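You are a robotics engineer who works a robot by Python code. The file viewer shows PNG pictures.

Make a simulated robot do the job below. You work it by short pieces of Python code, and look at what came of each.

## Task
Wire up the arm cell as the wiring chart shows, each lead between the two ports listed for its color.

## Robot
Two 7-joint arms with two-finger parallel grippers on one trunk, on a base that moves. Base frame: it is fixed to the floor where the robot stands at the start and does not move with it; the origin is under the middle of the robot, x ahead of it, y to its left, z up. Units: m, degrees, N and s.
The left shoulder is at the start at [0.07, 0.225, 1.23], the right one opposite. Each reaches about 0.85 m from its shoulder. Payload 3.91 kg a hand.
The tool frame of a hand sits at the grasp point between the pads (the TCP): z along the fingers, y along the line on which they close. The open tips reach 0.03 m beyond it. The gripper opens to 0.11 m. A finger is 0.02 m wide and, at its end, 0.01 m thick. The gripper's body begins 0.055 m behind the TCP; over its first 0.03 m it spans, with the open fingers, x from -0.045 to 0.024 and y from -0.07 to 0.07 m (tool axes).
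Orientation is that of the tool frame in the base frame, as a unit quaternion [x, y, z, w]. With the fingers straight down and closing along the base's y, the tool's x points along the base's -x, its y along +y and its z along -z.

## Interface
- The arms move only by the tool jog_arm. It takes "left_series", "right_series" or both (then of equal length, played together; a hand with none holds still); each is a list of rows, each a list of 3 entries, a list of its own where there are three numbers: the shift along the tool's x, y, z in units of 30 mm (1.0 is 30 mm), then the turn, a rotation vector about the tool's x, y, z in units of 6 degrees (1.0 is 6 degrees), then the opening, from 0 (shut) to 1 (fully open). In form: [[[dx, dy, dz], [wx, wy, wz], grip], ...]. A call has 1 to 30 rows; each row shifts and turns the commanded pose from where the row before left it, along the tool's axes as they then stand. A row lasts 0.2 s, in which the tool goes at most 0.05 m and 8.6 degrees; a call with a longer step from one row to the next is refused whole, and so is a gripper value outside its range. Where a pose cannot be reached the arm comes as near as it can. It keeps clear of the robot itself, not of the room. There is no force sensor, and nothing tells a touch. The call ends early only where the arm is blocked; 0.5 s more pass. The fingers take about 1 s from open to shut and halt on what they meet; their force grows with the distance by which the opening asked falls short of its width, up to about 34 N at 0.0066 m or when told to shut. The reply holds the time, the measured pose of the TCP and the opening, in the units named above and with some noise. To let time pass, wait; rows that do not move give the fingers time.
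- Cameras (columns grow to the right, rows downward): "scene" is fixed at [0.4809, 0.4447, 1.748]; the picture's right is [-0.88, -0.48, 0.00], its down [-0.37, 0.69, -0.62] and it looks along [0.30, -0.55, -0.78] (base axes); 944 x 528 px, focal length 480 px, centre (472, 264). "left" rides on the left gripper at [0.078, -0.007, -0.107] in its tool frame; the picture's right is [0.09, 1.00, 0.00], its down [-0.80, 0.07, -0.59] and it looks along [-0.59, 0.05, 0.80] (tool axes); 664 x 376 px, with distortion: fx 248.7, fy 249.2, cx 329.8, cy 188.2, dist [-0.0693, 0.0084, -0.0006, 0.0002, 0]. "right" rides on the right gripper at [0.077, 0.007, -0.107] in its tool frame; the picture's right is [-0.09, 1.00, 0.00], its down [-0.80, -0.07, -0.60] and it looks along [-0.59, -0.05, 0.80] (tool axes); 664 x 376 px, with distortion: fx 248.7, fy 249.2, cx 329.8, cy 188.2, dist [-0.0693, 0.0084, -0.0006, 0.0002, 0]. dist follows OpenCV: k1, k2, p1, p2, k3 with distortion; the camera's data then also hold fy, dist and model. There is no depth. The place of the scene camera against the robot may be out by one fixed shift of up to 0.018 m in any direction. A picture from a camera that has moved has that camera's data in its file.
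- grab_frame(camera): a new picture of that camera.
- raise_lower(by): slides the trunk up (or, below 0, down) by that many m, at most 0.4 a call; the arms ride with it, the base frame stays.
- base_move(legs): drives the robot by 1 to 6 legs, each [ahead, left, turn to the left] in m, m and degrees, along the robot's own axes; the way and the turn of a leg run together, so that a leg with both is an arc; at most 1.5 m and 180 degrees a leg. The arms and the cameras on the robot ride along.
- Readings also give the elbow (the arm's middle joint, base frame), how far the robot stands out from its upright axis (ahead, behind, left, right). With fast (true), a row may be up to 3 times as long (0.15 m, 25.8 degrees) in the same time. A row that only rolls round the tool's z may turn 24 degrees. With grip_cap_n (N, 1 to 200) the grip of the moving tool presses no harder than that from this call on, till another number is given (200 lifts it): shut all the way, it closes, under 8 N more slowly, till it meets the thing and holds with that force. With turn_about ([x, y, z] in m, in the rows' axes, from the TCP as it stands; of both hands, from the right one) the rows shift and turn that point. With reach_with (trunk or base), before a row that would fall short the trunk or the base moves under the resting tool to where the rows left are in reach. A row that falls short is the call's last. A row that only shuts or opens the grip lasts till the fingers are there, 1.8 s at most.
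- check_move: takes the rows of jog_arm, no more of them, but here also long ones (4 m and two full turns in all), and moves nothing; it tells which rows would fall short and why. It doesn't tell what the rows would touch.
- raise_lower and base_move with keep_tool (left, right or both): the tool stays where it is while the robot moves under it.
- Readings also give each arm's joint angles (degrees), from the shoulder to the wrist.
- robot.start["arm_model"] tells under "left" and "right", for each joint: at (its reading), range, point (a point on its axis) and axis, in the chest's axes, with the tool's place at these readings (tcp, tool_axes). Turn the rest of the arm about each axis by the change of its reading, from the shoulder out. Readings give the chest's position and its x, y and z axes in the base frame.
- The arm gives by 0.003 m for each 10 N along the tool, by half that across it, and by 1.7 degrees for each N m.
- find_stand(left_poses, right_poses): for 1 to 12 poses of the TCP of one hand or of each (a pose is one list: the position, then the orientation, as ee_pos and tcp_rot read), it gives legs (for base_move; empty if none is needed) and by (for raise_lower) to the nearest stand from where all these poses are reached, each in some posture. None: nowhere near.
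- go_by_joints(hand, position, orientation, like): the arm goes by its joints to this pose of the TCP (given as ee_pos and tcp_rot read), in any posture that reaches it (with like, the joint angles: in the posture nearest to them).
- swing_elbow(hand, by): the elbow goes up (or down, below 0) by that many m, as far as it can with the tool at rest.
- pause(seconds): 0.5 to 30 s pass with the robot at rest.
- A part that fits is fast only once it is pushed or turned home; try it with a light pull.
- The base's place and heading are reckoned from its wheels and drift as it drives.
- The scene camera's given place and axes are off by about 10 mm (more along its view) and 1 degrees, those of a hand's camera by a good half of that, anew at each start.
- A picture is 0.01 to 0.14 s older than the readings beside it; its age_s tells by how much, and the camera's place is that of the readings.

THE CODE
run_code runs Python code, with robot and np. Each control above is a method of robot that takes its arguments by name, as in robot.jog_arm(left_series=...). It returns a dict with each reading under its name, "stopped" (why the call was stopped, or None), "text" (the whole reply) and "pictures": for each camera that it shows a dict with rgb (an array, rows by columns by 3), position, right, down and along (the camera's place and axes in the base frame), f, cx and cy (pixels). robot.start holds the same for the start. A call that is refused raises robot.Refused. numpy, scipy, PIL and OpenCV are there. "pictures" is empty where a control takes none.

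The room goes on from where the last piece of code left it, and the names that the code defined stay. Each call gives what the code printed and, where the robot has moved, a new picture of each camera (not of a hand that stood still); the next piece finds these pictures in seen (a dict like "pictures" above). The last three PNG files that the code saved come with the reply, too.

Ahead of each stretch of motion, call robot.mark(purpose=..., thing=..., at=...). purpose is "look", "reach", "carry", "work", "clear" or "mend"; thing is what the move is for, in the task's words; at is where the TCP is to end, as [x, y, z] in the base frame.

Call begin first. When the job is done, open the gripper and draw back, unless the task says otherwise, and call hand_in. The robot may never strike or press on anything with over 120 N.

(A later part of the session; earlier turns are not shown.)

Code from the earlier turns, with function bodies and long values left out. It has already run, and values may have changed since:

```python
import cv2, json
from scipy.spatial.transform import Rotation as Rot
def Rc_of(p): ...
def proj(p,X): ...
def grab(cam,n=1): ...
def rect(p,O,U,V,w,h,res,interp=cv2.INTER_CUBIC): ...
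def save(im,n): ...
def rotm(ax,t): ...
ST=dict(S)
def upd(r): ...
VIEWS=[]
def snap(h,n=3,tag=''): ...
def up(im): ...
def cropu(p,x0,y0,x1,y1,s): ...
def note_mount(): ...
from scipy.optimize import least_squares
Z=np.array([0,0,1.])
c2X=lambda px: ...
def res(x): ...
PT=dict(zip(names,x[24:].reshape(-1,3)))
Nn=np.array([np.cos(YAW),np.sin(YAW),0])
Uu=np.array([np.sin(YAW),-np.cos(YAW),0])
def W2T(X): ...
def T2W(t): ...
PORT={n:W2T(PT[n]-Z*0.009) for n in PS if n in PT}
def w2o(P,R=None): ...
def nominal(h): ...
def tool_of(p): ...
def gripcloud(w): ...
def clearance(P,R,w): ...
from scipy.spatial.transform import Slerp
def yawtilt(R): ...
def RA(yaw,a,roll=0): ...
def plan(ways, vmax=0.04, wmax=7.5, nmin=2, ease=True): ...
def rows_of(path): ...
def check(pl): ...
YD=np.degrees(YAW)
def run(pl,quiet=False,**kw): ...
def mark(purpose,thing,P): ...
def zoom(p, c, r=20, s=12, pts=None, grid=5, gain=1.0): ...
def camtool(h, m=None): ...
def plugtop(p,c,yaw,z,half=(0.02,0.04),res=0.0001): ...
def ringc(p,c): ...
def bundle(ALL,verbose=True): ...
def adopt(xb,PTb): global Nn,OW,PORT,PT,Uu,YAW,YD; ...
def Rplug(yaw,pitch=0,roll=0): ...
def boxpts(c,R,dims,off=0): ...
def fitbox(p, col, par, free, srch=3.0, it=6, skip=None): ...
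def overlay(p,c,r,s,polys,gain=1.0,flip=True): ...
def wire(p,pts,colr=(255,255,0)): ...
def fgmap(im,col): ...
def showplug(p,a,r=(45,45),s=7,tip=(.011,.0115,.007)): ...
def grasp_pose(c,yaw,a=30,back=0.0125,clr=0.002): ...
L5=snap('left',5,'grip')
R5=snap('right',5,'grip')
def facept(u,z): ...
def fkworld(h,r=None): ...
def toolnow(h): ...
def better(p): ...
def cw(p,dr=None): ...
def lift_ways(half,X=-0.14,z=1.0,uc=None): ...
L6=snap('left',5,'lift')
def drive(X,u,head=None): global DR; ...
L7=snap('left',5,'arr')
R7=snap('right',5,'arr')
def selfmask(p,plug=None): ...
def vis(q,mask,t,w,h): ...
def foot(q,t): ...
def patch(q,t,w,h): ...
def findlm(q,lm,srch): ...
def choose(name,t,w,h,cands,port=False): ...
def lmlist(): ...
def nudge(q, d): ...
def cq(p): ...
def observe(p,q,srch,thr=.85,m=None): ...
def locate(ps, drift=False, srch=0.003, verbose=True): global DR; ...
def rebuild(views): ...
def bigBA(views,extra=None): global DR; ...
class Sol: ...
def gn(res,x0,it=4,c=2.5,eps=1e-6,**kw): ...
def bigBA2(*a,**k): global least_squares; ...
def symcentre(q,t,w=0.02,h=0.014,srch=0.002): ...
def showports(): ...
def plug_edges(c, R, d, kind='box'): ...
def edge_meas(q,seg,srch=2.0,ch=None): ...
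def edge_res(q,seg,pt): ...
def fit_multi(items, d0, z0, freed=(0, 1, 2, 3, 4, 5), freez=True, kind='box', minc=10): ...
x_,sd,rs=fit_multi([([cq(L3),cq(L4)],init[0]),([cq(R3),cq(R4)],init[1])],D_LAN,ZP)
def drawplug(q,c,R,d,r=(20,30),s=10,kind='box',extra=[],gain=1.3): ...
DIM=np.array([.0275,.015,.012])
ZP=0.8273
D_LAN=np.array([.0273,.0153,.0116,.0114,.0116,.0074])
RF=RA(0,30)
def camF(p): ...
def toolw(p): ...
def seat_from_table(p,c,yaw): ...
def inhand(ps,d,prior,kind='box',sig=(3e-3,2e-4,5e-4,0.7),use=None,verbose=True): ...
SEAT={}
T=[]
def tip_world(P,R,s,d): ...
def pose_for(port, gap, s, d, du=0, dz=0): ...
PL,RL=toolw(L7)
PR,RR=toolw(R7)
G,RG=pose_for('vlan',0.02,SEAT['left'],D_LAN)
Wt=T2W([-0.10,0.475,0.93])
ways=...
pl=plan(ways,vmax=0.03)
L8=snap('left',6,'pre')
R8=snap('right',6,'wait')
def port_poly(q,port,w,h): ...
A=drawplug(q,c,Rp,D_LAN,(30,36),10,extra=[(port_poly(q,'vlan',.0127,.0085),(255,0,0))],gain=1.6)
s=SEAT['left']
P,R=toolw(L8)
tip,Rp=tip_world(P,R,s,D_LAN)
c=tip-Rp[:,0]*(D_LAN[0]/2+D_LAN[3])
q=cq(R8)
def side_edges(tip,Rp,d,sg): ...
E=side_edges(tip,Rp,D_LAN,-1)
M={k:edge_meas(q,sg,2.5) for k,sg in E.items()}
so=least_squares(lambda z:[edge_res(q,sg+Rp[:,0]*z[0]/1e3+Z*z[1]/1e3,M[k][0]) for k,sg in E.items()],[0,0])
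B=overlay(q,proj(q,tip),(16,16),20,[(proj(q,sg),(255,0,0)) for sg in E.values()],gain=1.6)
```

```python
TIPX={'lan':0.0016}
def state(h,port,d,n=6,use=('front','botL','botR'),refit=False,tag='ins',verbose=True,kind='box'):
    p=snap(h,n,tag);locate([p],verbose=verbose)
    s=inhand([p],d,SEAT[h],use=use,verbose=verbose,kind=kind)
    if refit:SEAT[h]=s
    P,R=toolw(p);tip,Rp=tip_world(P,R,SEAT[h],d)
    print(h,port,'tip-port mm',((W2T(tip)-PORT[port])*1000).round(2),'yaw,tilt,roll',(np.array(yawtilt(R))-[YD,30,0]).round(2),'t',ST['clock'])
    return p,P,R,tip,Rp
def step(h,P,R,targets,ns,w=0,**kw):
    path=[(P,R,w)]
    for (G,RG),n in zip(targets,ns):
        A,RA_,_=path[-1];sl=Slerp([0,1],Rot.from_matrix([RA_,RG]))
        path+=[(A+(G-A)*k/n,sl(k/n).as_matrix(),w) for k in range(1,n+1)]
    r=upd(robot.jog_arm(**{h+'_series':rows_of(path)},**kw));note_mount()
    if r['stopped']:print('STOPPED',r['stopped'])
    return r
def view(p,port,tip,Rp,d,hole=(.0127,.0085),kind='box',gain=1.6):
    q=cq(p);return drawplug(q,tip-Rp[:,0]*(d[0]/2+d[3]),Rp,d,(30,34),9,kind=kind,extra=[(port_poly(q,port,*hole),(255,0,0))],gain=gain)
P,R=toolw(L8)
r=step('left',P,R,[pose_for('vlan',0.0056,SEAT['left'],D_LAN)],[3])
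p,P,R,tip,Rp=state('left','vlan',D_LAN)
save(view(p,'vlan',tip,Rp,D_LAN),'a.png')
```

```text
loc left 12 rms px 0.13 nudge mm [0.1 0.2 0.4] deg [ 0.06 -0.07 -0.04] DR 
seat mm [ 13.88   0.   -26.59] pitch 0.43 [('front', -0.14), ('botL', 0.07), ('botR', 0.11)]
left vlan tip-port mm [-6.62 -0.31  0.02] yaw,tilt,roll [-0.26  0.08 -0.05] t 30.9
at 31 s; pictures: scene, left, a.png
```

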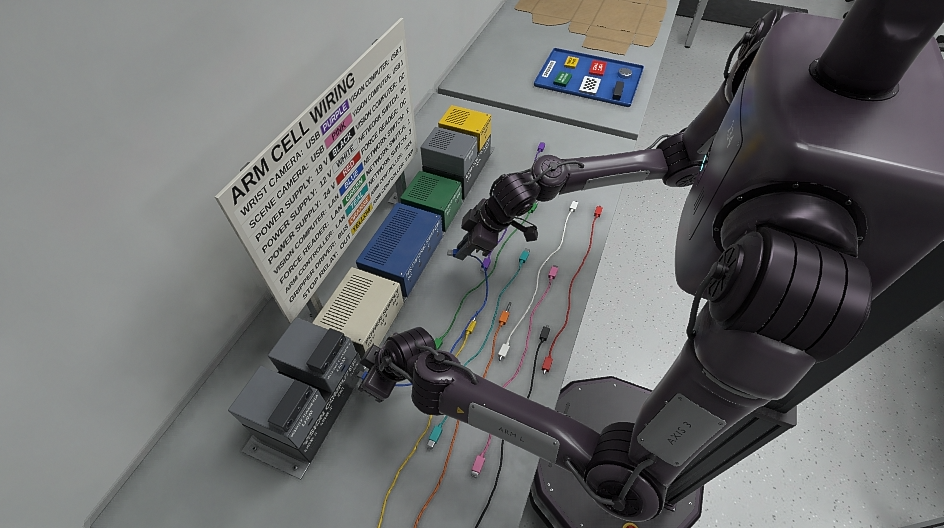

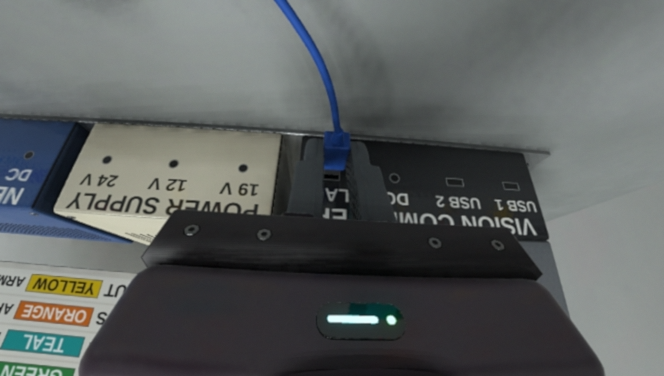

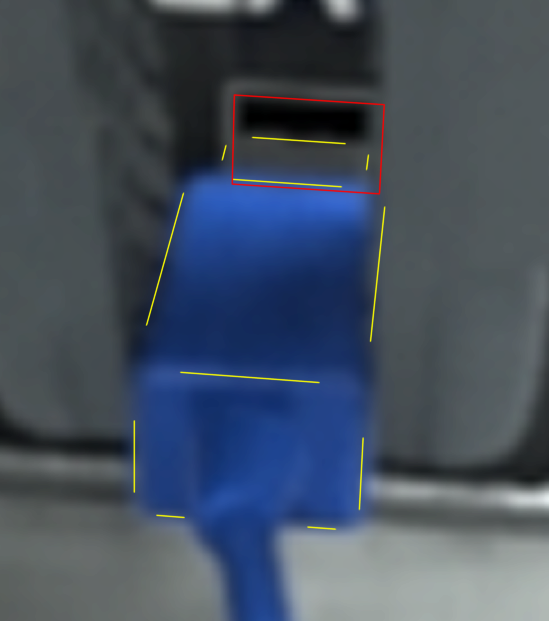

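```python
mark('work','blue plug into VISION COMPUTER LAN',pose_for('vlan',-0.0114,SEAT['left'],D_LAN)[0])
r=step('left',P,R,[pose_for('vlan',0.003,SEAT['left'],D_LAN),pose_for('vlan',-0.0119,SEAT['left'],D_LAN)],[1,5])
p,P,R,tip,Rp=state('left','vlan',D_LAN)
Rw=snap('right',5,'side');locate([Rw]);q=cq(Rw)
save(np.hstack([view(p,'vlan',tip,Rp,D_LAN),overlay(q,proj(q,T2W(PORT['vlan'])),(34,34),9,[(port_poly(q,'vlan',.0127,.0085),(255,0,0))],gain=1.6)]),'a.png')
```

```text
loc left 12 rms px 0.17 nudge mm [-0.4  0.3  0.4] deg [ 0.01 -0.08 -0.04] DR 
seat mm [ 13.03   0.   -26.81] pitch -0.01 [('botL', 0.06), ('botR', -0.05)]
left vlan tip-port mm [ 6.25 -0.31  0.39] yaw,tilt,roll [-0.13 -0.65 -0.05] t 32.4
loc right 27 rms px 0.07 nudge mm [-0.3 -0.6  0.1] deg [-0.03  0.01 -0.05] DR
at 32 s; pictures: scene, left, a.png
```

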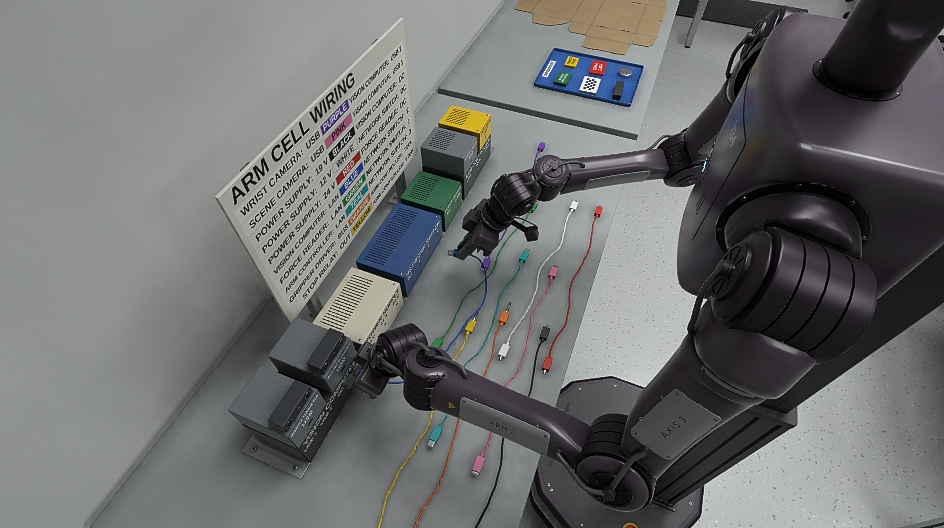

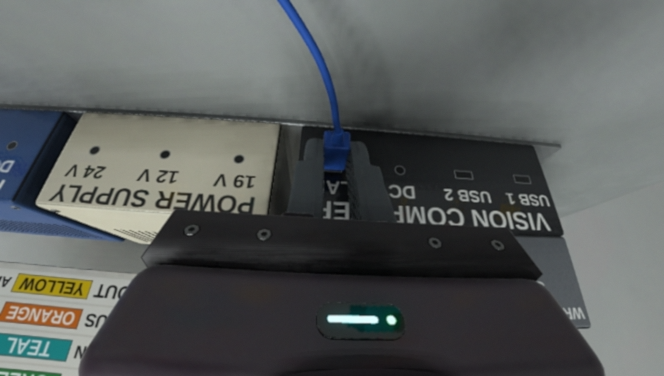

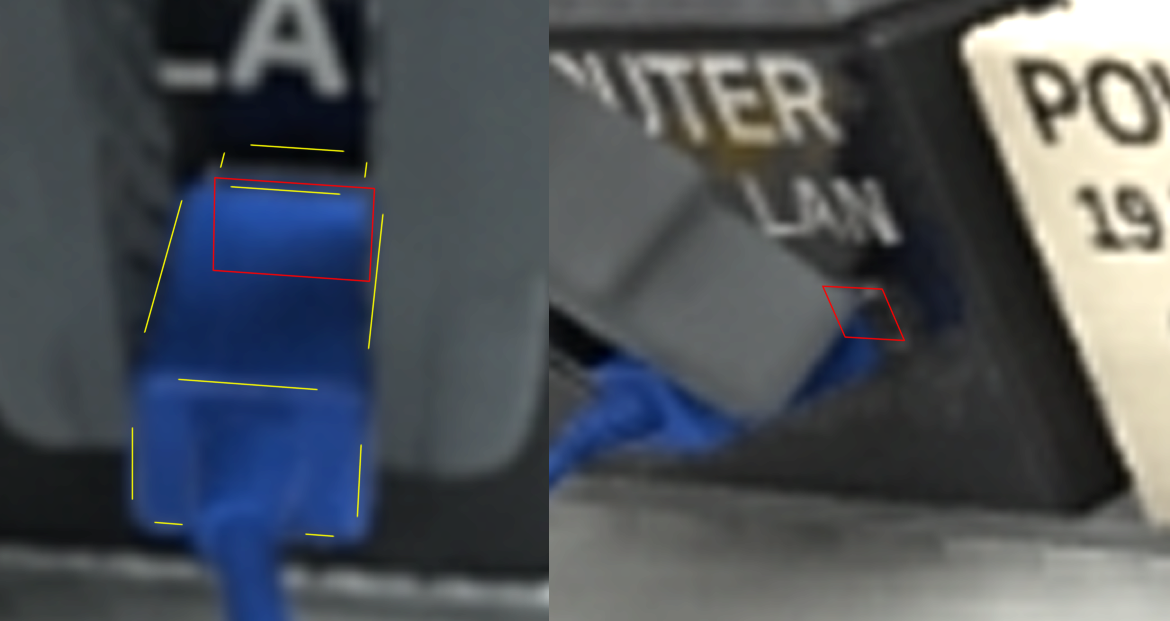

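```python
print(r['text'])
sc=grab('scene',6)
q=cq(Rw);cl=gripcloud(0.015)@R.T+P
A=overlay(q,(590,215),(73,75),6,[(proj(q,[a,a+1e-4]),(255,0,0)) for a in cl],gain=1.5)
B=zoom(sc,(375,365),(55,55),8,grid=0,gain=1.5)
save(A,'a.png');save(B,'b.png')
print(clearance(P,R,0.015))
```

```text
clock: 32.4
left_ee_pos: [0.8524, 0.1952, 0.8888]
left_tcp_rot: [-0.058, 0.966, 0.015, 0.252]
left_width: 0.0147
left_joint angles: [9.2, 19.7, -10.6, 80.0, -24.5, -53.2, 37.3]
left_elbow: [0.4061, 0.205, 1.1082]
right_ee_pos: [0.8236, -0.1391, 0.931]
right_tcp_rot: [-0.193, 0.946, 0.052, 0.253]
right_width: 0.0146
right_joint angles: [8.9, 18.5, -33.9, 96.5, -21.4, -62.9, 43.7]
right_elbow: [0.4775, -0.425, 1.1028]
left joints allow a turn about the tool's z of: [310.0, -100.0]
trunk travel left (down, up): [-0.88, 0.06]
robot x, y, heading: [0.3149, -0.133, 7.1]
stands out: [0.598, 0.265, 0.388, 0.384]
chest position: [0.3134, -0.1331, 1.3862]
chest axes: [[0.9929, 0.1186, -0.0011], [-0.1186, 0.9929, -0.0001], [0.0011, 0.0002, 1.0]]
(np.float64(0.009125507282773043), np.float64(0.03542070884127313))
at 32 s; pictures: a.png, b.png
```

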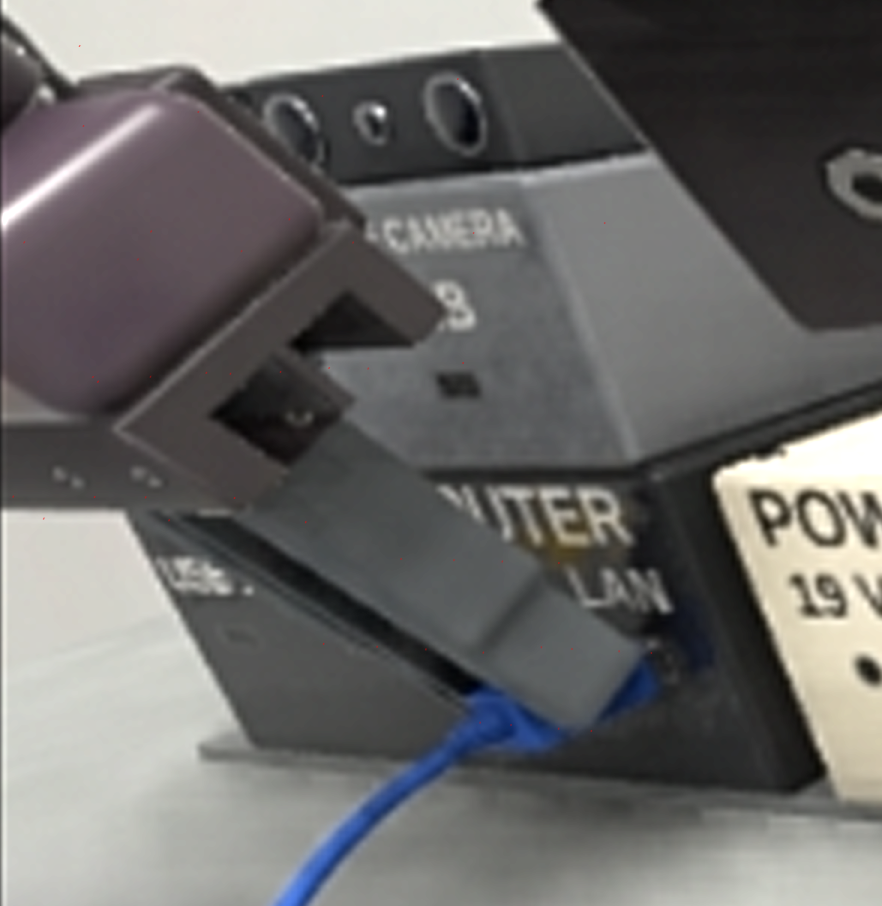

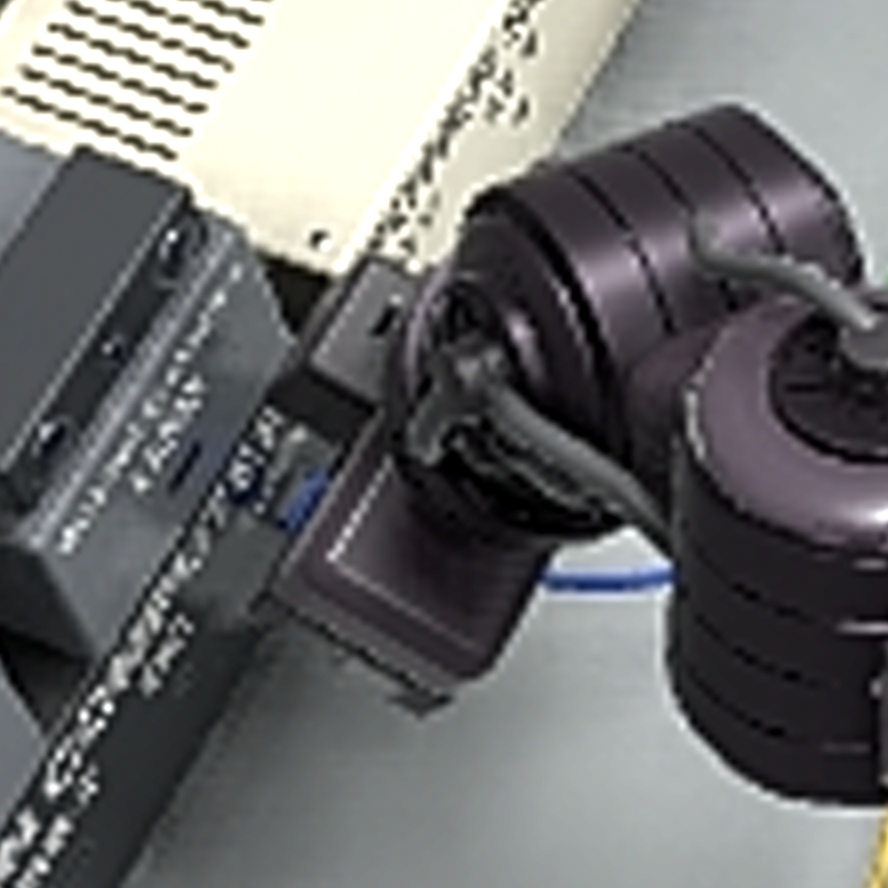

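```python
def push(h,P,R,tip,dx,du=0,dz=0,dtilt=0,dyaw=0,n=3,w=0):
    Rr=rotm(Z,np.radians(dyaw))@rotm(Uu,np.radians(dtilt))
    G=tip+Rr@(P-tip)+Nn*dx+Uu*du+Z*dz
    return step(h,P,R,[(G,Rr@R)],[n],w=w)
def lean(): 
    C=np.array(ST['chest axes']);return round(float(C[2]@Nn)*1000,1)
print(yawtilt(rotm(Uu,np.radians(1))@R),yawtilt(R))
r=push('left',P,R,tip,0.004,dtilt=0.8)
p,P,R,tip,Rp=state('left','vlan',D_LAN);print('lean',lean())
Rw=snap('right',5,'side');locate([Rw]);q=cq(Rw)
save(np.hstack([view(p,'vlan',tip,Rp,D_LAN),overlay(q,proj(q,T2W(PORT['vlan'])),(34,34),9,[(port_poly(q,'vlan',.0127,.0085),(255,0,0))],gain=1.6)]),'a.png')
```

```text
(np.float64(7.047096760719106), np.float64(30.352746186824422), np.float64(-0.04819334760636294)) (np.float64(7.047957443114054), np.float64(29.352748320620663), np.float64(-0.0504313088351543))
loc left 12 rms px 0.17 nudge mm [-0.  -0.4  0.6] deg [ 0.09 -0.08 -0.15] DR 
seat mm [ 13.05  -0.   -26.47] pitch 1.14 [('front', -0.33), ('botL', 0.25), ('botR', 0.08)]
left vlan tip-port mm [10.94 -0.24  0.44] yaw,tilt,roll [ 0.01 -0.15  0.1 ] t 33.3
lean 1.0
loc right 26 rms px 0.08 nudge mm [-0.2 -0.6  0.2] deg [-0.04  0.01  0.  ] DR
at 33 s; pictures: scene, left, a.png
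```

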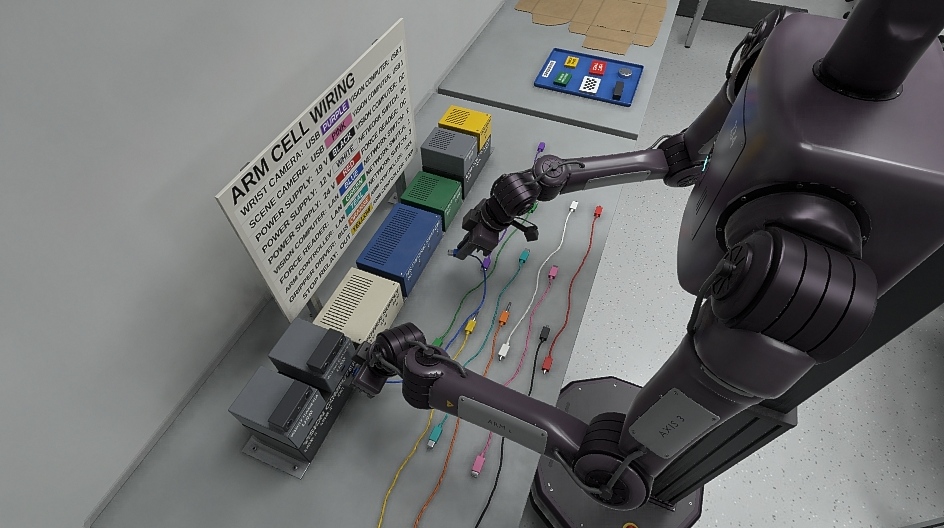

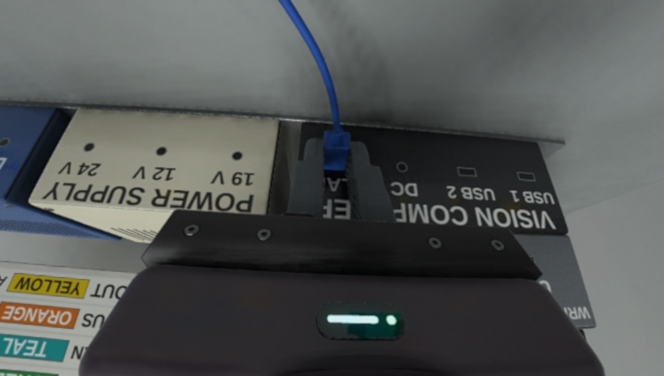

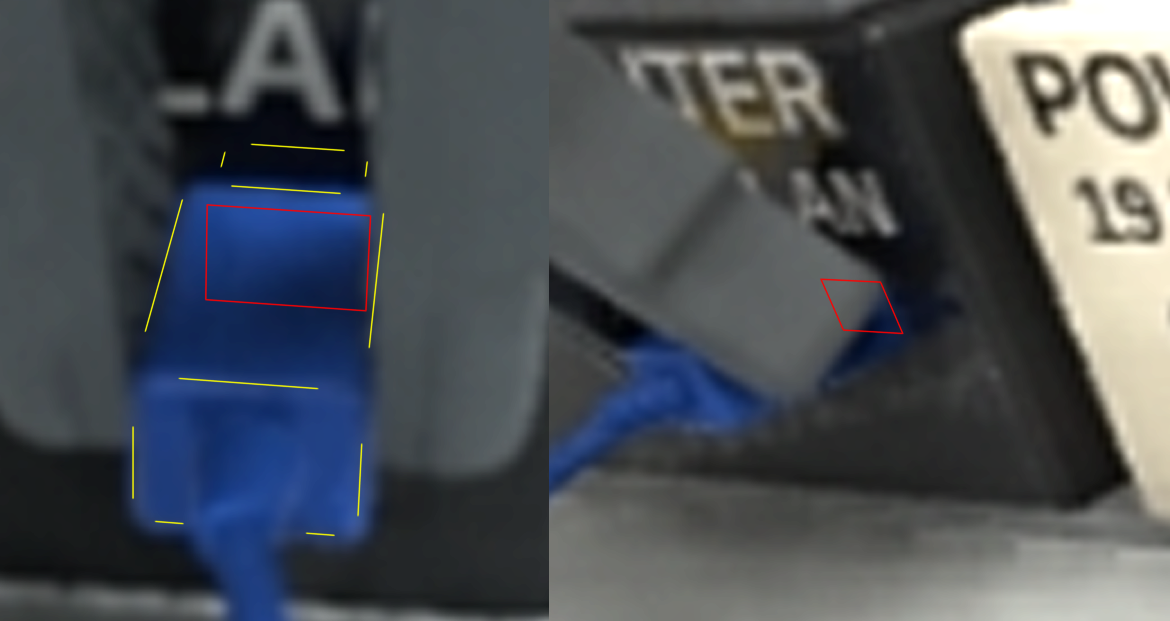

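```python
r=push('left',P,R,tip,0.004,dtilt=0.2)
p,P,R,tip,Rp=state('left','vlan',D_LAN);print('lean',lean())
Rw=snap('right',5,'side');locate([Rw]);q=cq(Rw)
save(np.hstack([view(p,'vlan',tip,Rp,D_LAN),overlay(q,proj(q,T2W(PORT['vlan'])),(34,34),9,[(port_poly(q,'vlan',.0127,.0085),(255,0,0))],gain=1.6)]),'a.png')
```

```text
loc left 12 rms px 0.17 nudge mm [ 0.1  0.3 -0.1] deg [ 0.05 -0.06 -0.06] DR 
seat mm [ 13.11  -0.   -26.46] pitch 1.14 [('front', -0.33), ('botL', 0.25), ('botR', 0.08)]
left vlan tip-port mm [11.03 -0.32  0.35] yaw,tilt,roll [-0.17 -0.18  0.08] t 34.1
lean -0.5
loc right 26 rms px 0.09 nudge mm [-0.2 -0.5  0.2] deg [-0.03  0.   -0.04] DR
at 34 s; pictures: scene, a.png
```

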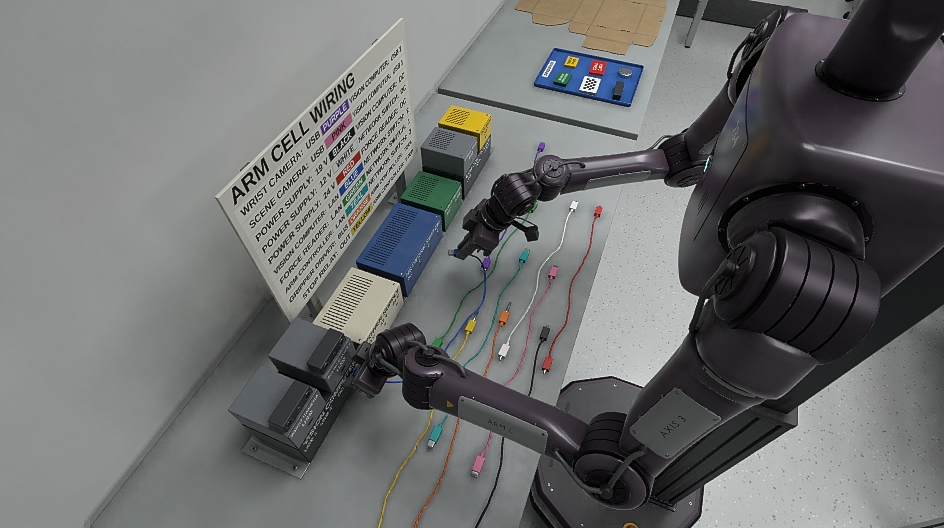

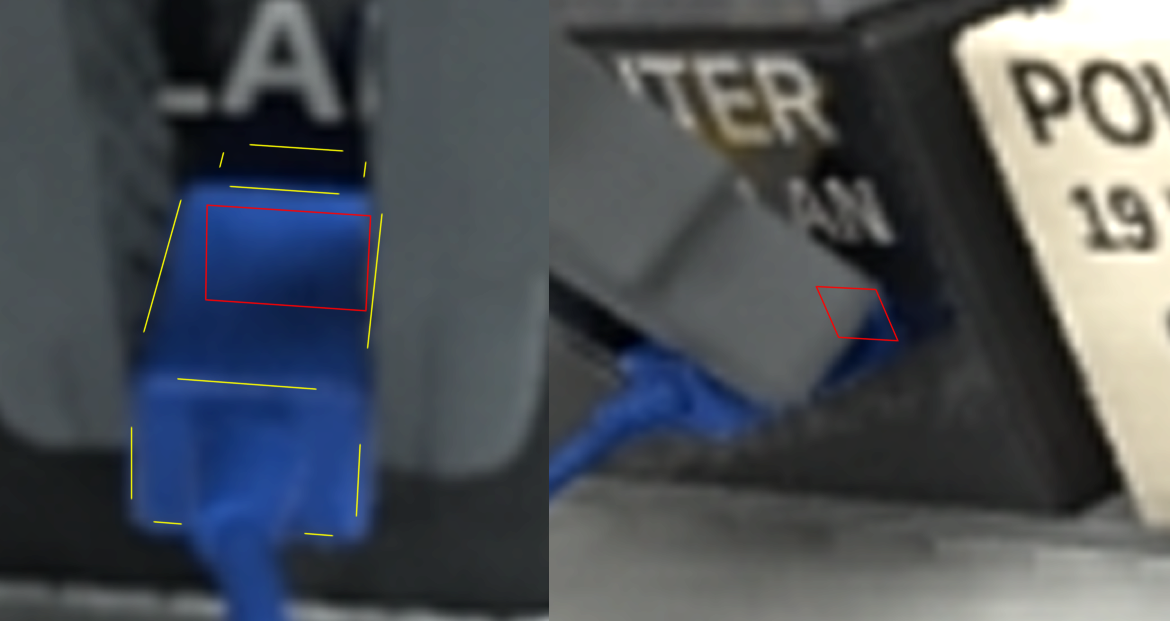

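```python
mark('work','light pull on the blue plug',P)
r=push('left',P,R,tip,-0.0115,dtilt=-1.1,n=3)
p,P,R,tip,Rp=state('left','vlan',D_LAN);print('lean',lean())
```

```text
loc left 12 rms px 0.16 nudge mm [0.1 0.1 0.2] deg [ 0.06 -0.07 -0.04] DR 
seat mm [ 13.09  -0.   -26.46] pitch 1.16 [('front', -0.34), ('botL', 0.23), ('botR', 0.09)]
left vlan tip-port mm [11.02 -0.41  0.4 ] yaw,tilt,roll [-0.15 -0.03  0.12] t 35.1
lean 4.2
at 35 s; pictures: scene
```

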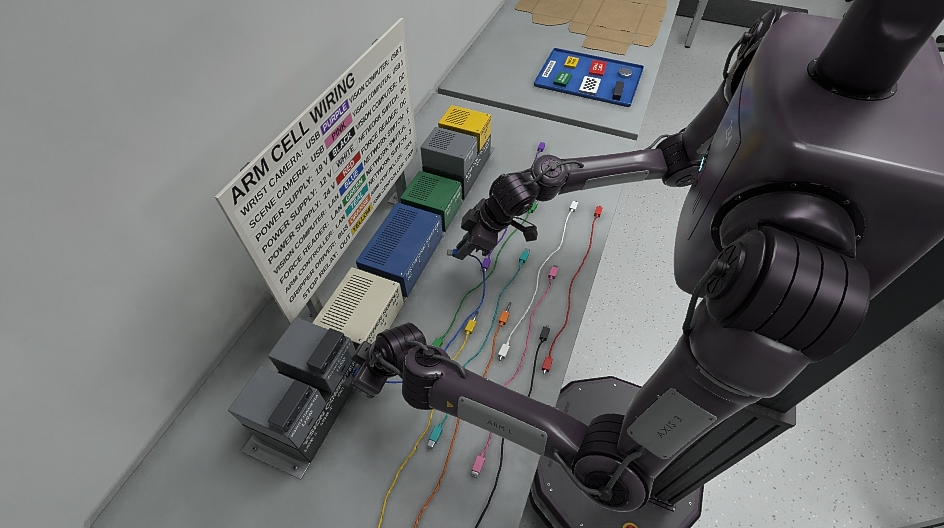

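```python
def cat(a,b): return {h:a[h]+b[h][1:] for h in a}
def hold(ways,w): return {h:[v[0],(v[0][0],v[0][1],w[h])] for h,v in ways.items()}
Rw=snap('right',5,'side');locate([Rw]);PR,RR=toolw(Rw)
SEAT['right']=inhand([Rw],D_LAN,SEAT['right'])
G,RG=pose_for('n2',0.008,SEAT['right'],D_LAN)
P=P-Nn*0.0026
up1=P+Z*0.03-Nn*0.015;up2=T2W([-0.10,0.19,0.97])
ways={'left':[(P,R,0.028),(up1,R,0.028),(up2,RA(YD+25,30),0.028)],'right':[(PR,RR,0),(G-Nn*0.018+Z*0.008,RG,0),(G,RG,0)]}
pl=cat({'left':[(P,R,0),(P,R,0.028)],'right':[(PR,RR,0)]*2},plan(ways,vmax=0.025));check(pl)
mark('carry','blue lead to NETWORK SWITCH 2',pose_for('n2',-0.011,SEAT['right'],D_LAN)[0])
r=run(pl);print('lean',lean())
p,P,R,tip,Rp=state('right','n2',D_LAN)
Lw=snap('left',5,'after');locate([Lw]);q=cq(Lw)
save(np.hstack([view(p,'n2',tip,Rp,D_LAN),overlay(q,proj(q,T2W(PORT['vlan'])),(34,34),9,wire(q,boxpts(T2W(PORT['vlan']+[-0.014,0,0]),Rplug(YD),DIM)),gain=1.6)]),'a.png')
```

```text
loc right 26 rms px 0.08 nudge mm [-0.8 -0.3 -0.3] deg [-0.02  0.05  0.  ] DR 
seat mm [ 13.92   0.04 -26.64] pitch 0.89 [('front', -0.36), ('rear', -0.31), ('botL', 0.24), ('botR', 0.18), ('tip', 0.0), ('tipL', 0.07), ('tipR', -0.01)]
left 9 rows; clearance boxes 0.0070 table 0.0350
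right 9 rows; clearance boxes 0.0232 table 0.0347
every row is in reach
left T [-0.1009  0.1901  0.9697] err mm [-0.9  0.1 -0.3] ypr [32.46 29.76  0.17] w 0.0275 q [2.8, 26.0, -25.1, 106.3, -1.5, -79.4, 57.3]
right T [-0.0485  0.4871  0.8896] err mm [-1.9 -0.2  1.4] ypr [ 7.23 29.17 -0.  ] w 0.0146 q [17.6, 14.1, -40.6, 79.8, -6.1, -61.4, 47.7]
lean 3.3
loc right 19 rms px 0.10 nudge mm [-0.1 -0.3 -0.7] deg [-0.01 -0.   -0.02] DR 
seat mm [ 15.2   -0.   -26.53] pitch 0.99 [('front', -0.04), ('botL', -0.15), ('botR', 0.2)]
right n2 tip-port mm [-10.05   0.13   0.75] yaw,tilt,roll [ 0.04 -0.83 -0.02] t 37.8
loc left 14 rms px 0.09 nudge mm [-0.4  0.4 -0. ] deg [ 0.01 -0.02 -0.06] DR
at 38 s; pictures: scene, right, left, a.png
```

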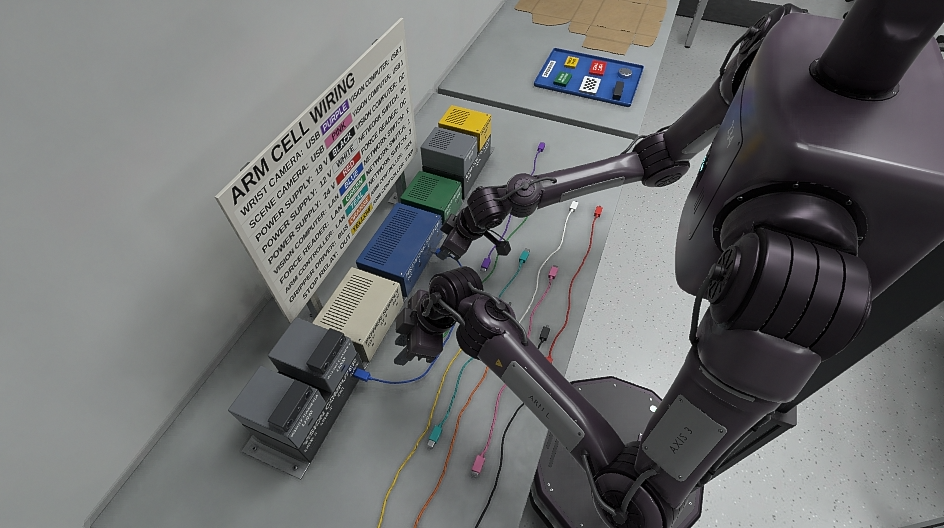

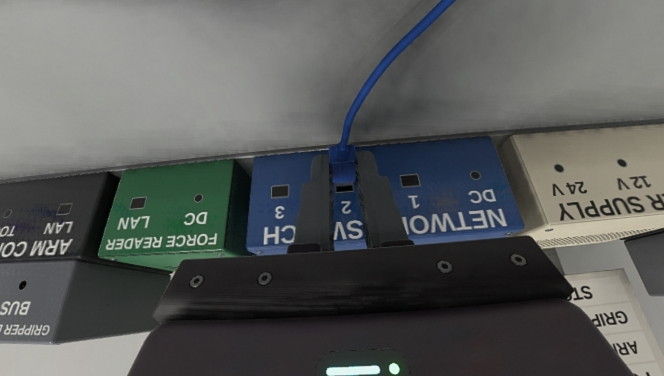

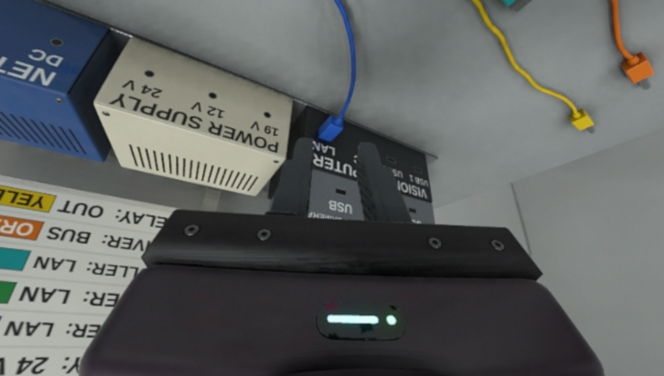

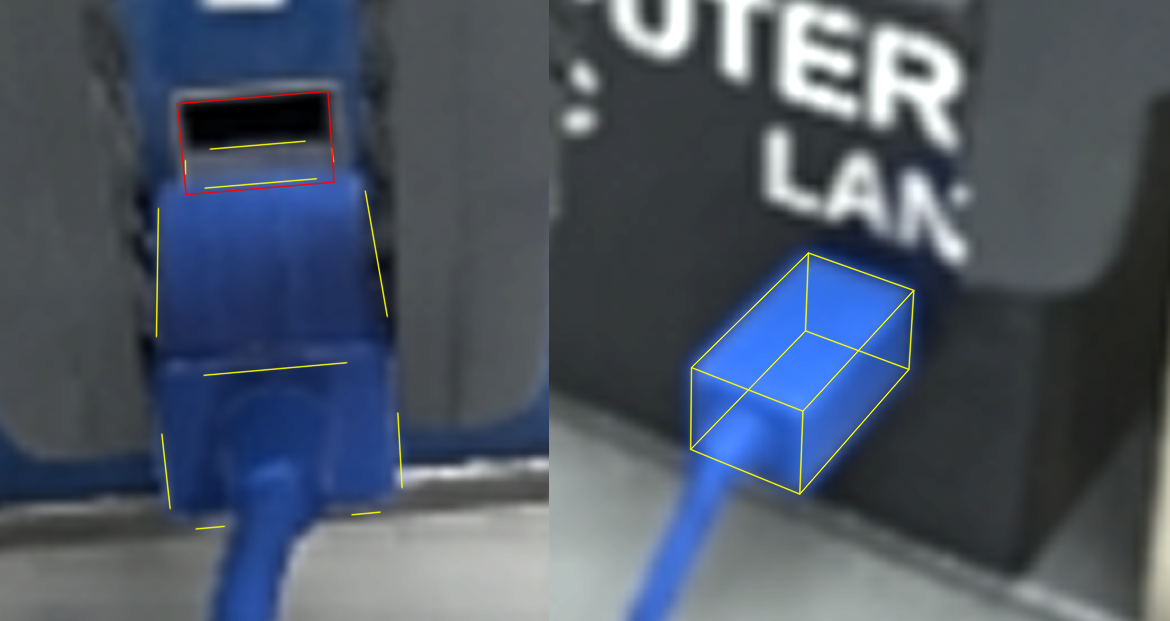

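```python
SEAT['right']=inhand([p],D_LAN,[0.0159,-0.0001,-0.0271,-0.3],use=('front','botL','botR','tip'))
tip,Rp=tip_world(P,R,SEAT['right'],D_LAN);print((W2T(tip)-PORT['n2'])*1000)
def enter(h,port,d,P,R,depth=0.006,lead=0.0035,n=(2,4),tilt=0.4):
    G,RG=pose_for(port,-depth,SEAT[h],d);tp=T2W(PORT[port]+[depth,0,0]);Rr=rotm(Uu,np.radians(tilt))
    mark('work','plug into '+PNAME[port],pose_for(port,-d[3],SEAT[h],d)[0])
    return step(h,P,R,[pose_for(port,lead,SEAT[h],d),(tp+Rr@(G-tp),Rr@RG)],n)
PNAME=dict(wrist='WRIST CAMERA USB',scene='SCENE CAMERA USB',usb1='VISION COMPUTER USB 1',usb2='VISION COMPUTER USB 2',vdc='VISION COMPUTER DC',vlan='VISION COMPUTER LAN',v19='POWER SUPPLY 19 V',v12='POWER SUPPLY 12 V',v24='POWER SUPPLY 24 V',
 ndc='NETWORK SWITCH DC',n1='NETWORK SWITCH 1',n2='NETWORK SWITCH 2',n3='NETWORK SWITCH 3',fdc='FORCE READER DC',flan='FORCE READER LAN',alan='ARM CONTROLLER LAN',tool='ARM CONTROLLER TOOL',stop='ARM CONTROLLER STOP',bus='GRIPPER DRIVER BUS',out='STOP RELAY OUT')
r=enter('right','n2',D_LAN,P,R)
p,P,R,tip,Rp=state('right','n2',D_LAN);print('lean',lean())
save(view(p,'n2',tip,Rp,D_LAN),'a.png')
```

```text
seat mm [ 15.62  -0.   -26.89] pitch -0.00 [('front', -0.52), ('botL', -0.03), ('botR', 0.3), ('tip', 0.03)]
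[-8.3677  0.1629  0.0877]
loc right 18 rms px 0.12 nudge mm [-0.1 -0.8 -0.5] deg [-0.05 -0.04 -0.05] DR 
seat mm [ 16.01  -0.   -26.68] pitch 0.42 [('front', -0.13), ('botL', 0.15)]
right n2 tip-port mm [ 4.74  0.15 -0.07] yaw,tilt,roll [-0.04  0.34 -0.05] t 39.3
lean 2.6
at 39 s; pictures: scene, right, a.png
```

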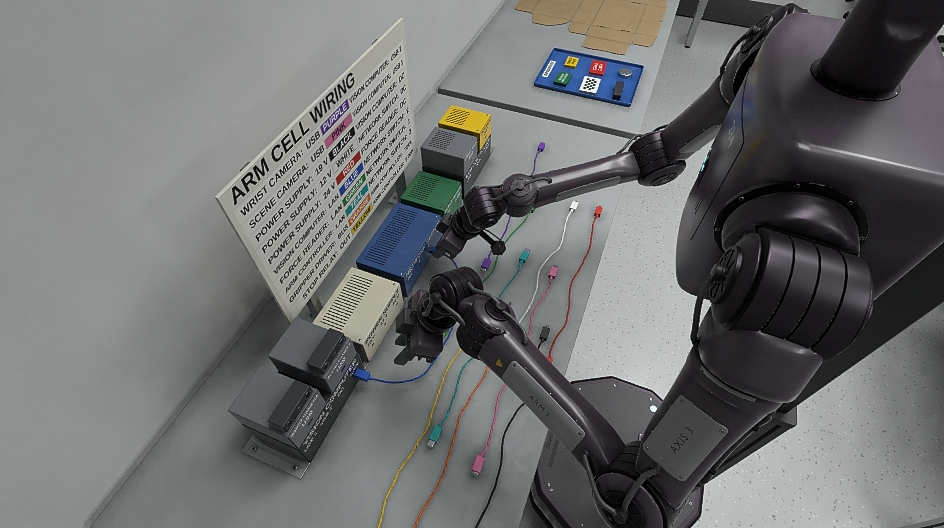

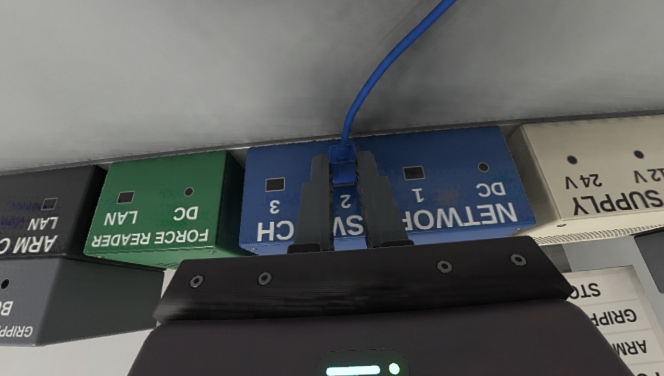

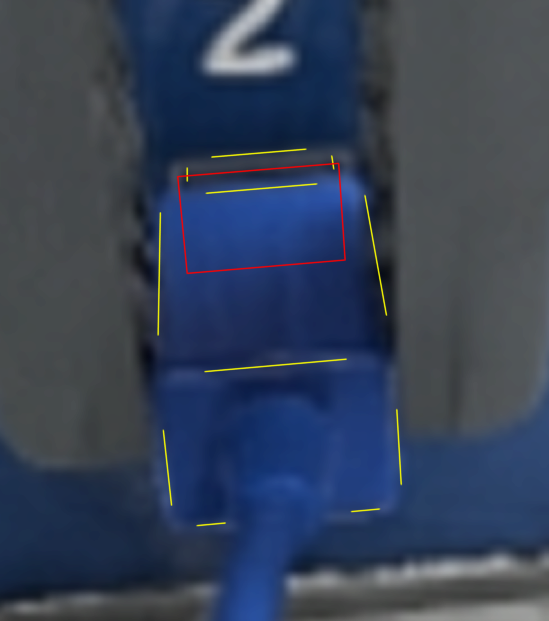

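```python
def home(h,P,R,tip,d,cmd=0.006,over=0.0086,pull=0.0028,t0=0.4,t1=1.0,n=(4,1,3)):
    # the commanded depth is now cmd; press to the stop + over, then back to the stop - pull
    def at(depth,tilt):
        Rr=rotm(Uu,np.radians(tilt-t0));return tip+Rr@(P-tip)+Nn*(depth-cmd),Rr@R
    a=at(d[3]+over,t1);b=at(d[3]-pull,-0.1)
    return step(h,P,R,[a,a,b],n)
r=home('right',P,R,tip,D_LAN)
p,P,R,tip,Rp=state('right','n2',D_LAN);print('lean',lean())
sc=grab('scene',4)
def scmap(sc,u0_=-0.22,u1_=1.1,X0=-0.42,X1=0.04,res=0.0009,z=None):
    im=rect(cw(sc),T2W([X1,u0_,z or ZP]),Uu,-Nn,u1_-u0_,X1-X0,res).copy()
    for u in np.arange(-.2,u1_,.1):
        cv2.putText(im,'%.1f'%u,(int((u-u0_)/res)-12,12),0,.45,(255,255,0))
        for X in np.arange(-.4,.01,.1):cv2.circle(im,(int(round((u-u0_)/res)),int(round((X1-X)/res))),1,(255,255,0),-1)
    return im
save(view(p,'n2',tip,Rp,D_LAN),'a.png');save(scmap(sc),'b.png')
```

```text
loc right 16 rms px 0.11 nudge mm [-0.2 -1.   0.1] deg [ 0.01 -0.05 -0.01] DR 
seat mm [ 14.66   0.   -26.55] pitch 1.68 [('front', -0.33), ('botL', 0.02), ('botR', 0.38)]
right n2 tip-port mm [11.05  0.2  -0.03] yaw,tilt,roll [-0.1  -0.14 -0.26] t 41.1
lean 3.7
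at 41 s; pictures: scene, right, a.png, b.png
```

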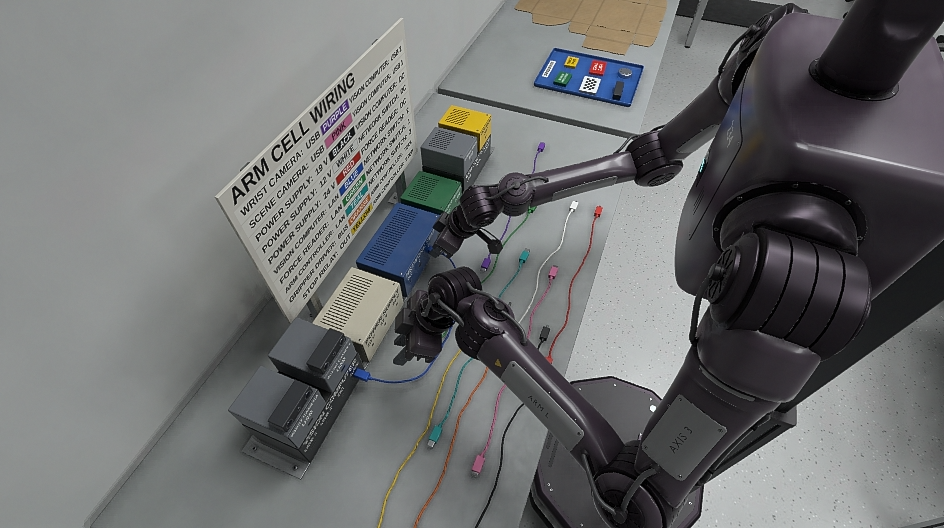

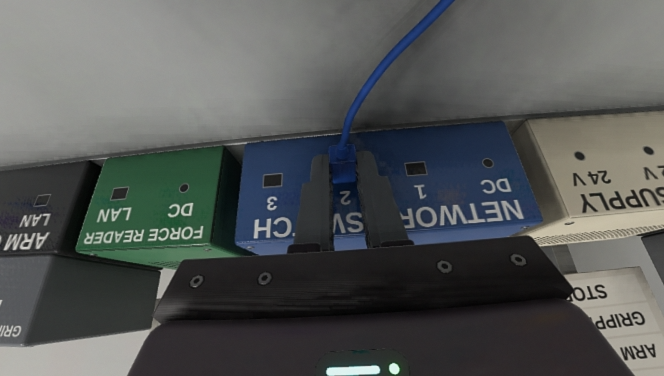

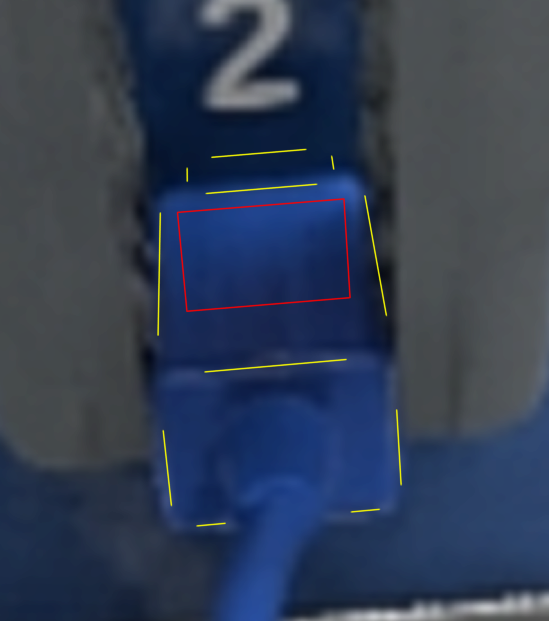

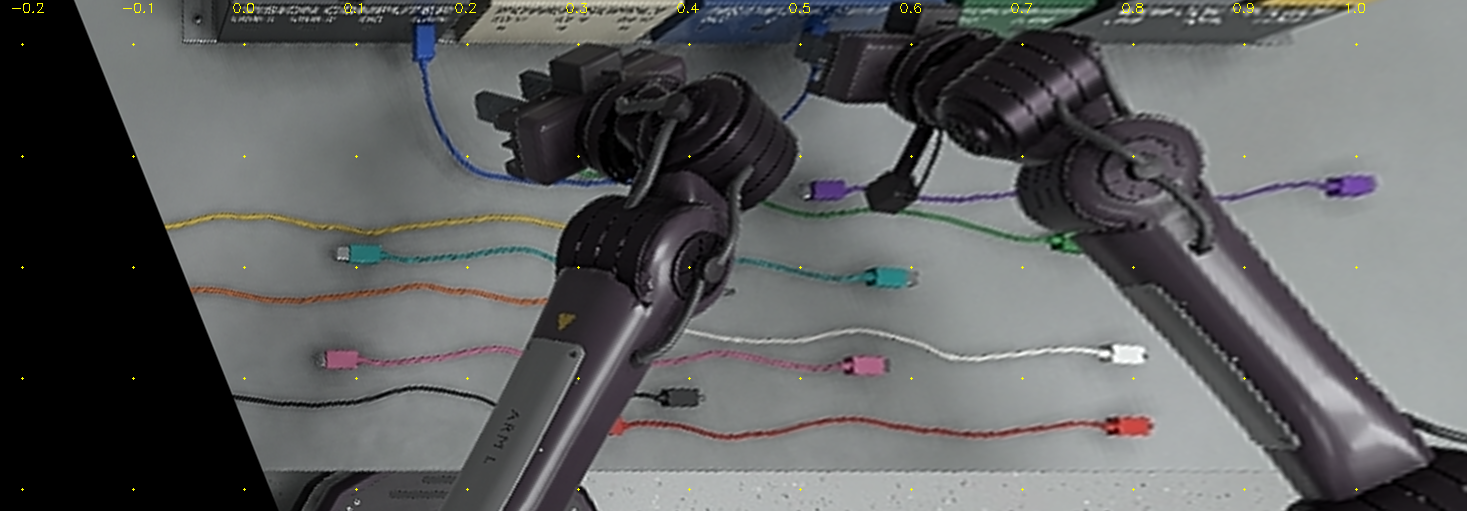

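```python
a,e,n=fitbox(cq(L6),'green',np.r_[PT['greenL'][:2],ZP,YD+85,0,0,DIM],[0,1,3],srch=3);print(W2T(a[:3]),a[3]-YD,e);PT['greenL']=a[:3];ygl=a[3]
a,e,n=fitbox(cq(VIEWS[3]),'green',np.r_[PT['greenR'][:2],ZP,YD-95,0,0,DIM],[0,1,3],srch=2);print(W2T(a[:3]),a[3]-YD,e);ygr=a[3]
def grasp_pose(c,yaw,a=30,back=0.0145,clr=0.002):
    f=np.array([np.cos(np.radians(yaw)),np.sin(np.radians(yaw)),0])
    P=np.array(c)-back*f;P[2]=ZP+0.0265+(clr-0.002)
    return P,RA(yaw,a)
HOV=0.05
PLn,RLn=toolnow('left');GL,RGL=grasp_pose(PT['greenL'],ygl);GR,RGR=grasp_pose(PT['greenR'],ygr)
P=P-Nn*0.0026
up1=P+Z*0.035-Nn*0.02;mid=(up1+GR)/2;mid[2]=0.945
HL=GL+Z*HOV
ways={'left':[(PLn,RLn,0.028),(PLn*.8+HL*.2+Z*.008,RA(YD+38,30),0.028),(PLn*.35+HL*.65+Z*.01,RA(YD+65,30),0.028),(HL,RGL,0.028)],
      'right':[(P,R,0.028),(up1,R,0.028),(mid,RA((YD+ygr)/2,30),0.028),(GR+Z*HOV,RGR,0.028)]}
pl=cat({'right':[(P,R,0),(P,R,0.028)],'left':[(PLn,RLn,0.028)]*2},plan(ways,vmax=0.035));c=check(pl)
mark('reach','green lead plugs',GL)
if 'every row' in c['text']:
    r=run(pl);Lh=snap('left',5,'hover');Rh=snap('right',5,'hover');locate([Lh,Rh])
    save(np.hstack([cropu(p,265,10,415,190,5) for p in(Lh,Rh)]),'a.png')
```

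```text
[-0.112   0.278   0.8273] 79.4548548356446 0.5134265315188447
[-0.1769  0.7443  0.8273] -94.982774115013 0.4092937006499573
right 20 rows; clearance boxes 0.0085 table 0.0347
left 20 rows; clearance boxes 0.0646 table 0.0503
every row is in reach
right T [-0.173   0.7296  0.9008] err mm [ 3.7 -0.2 -3. ] ypr [-87.83  29.87   0.01] w 0.0278 q [8.4, 30.4, -36.9, 90.4, 36.3, -99.7, 90.8]
left T [-0.1135  0.2919  0.9042] err mm [ 1.2 -0.3  0.4] ypr [86.69 30.04  0.09] w 0.0275 q [27.2, 10.2, -57.7, 73.1, 25.4, -101.4, 102.4]
loc left 7 rms px 0.08 nudge mm [-0.4  0.1  0.1] deg [-0.03 -0.02  0.03] DR 
loc right 8 rms px 0.08 nudge mm [-0.8 -0.8  0. ] deg [-0.01 -0.   -0.06] DR
at 47 s; pictures: scene, right, left, a.png
```

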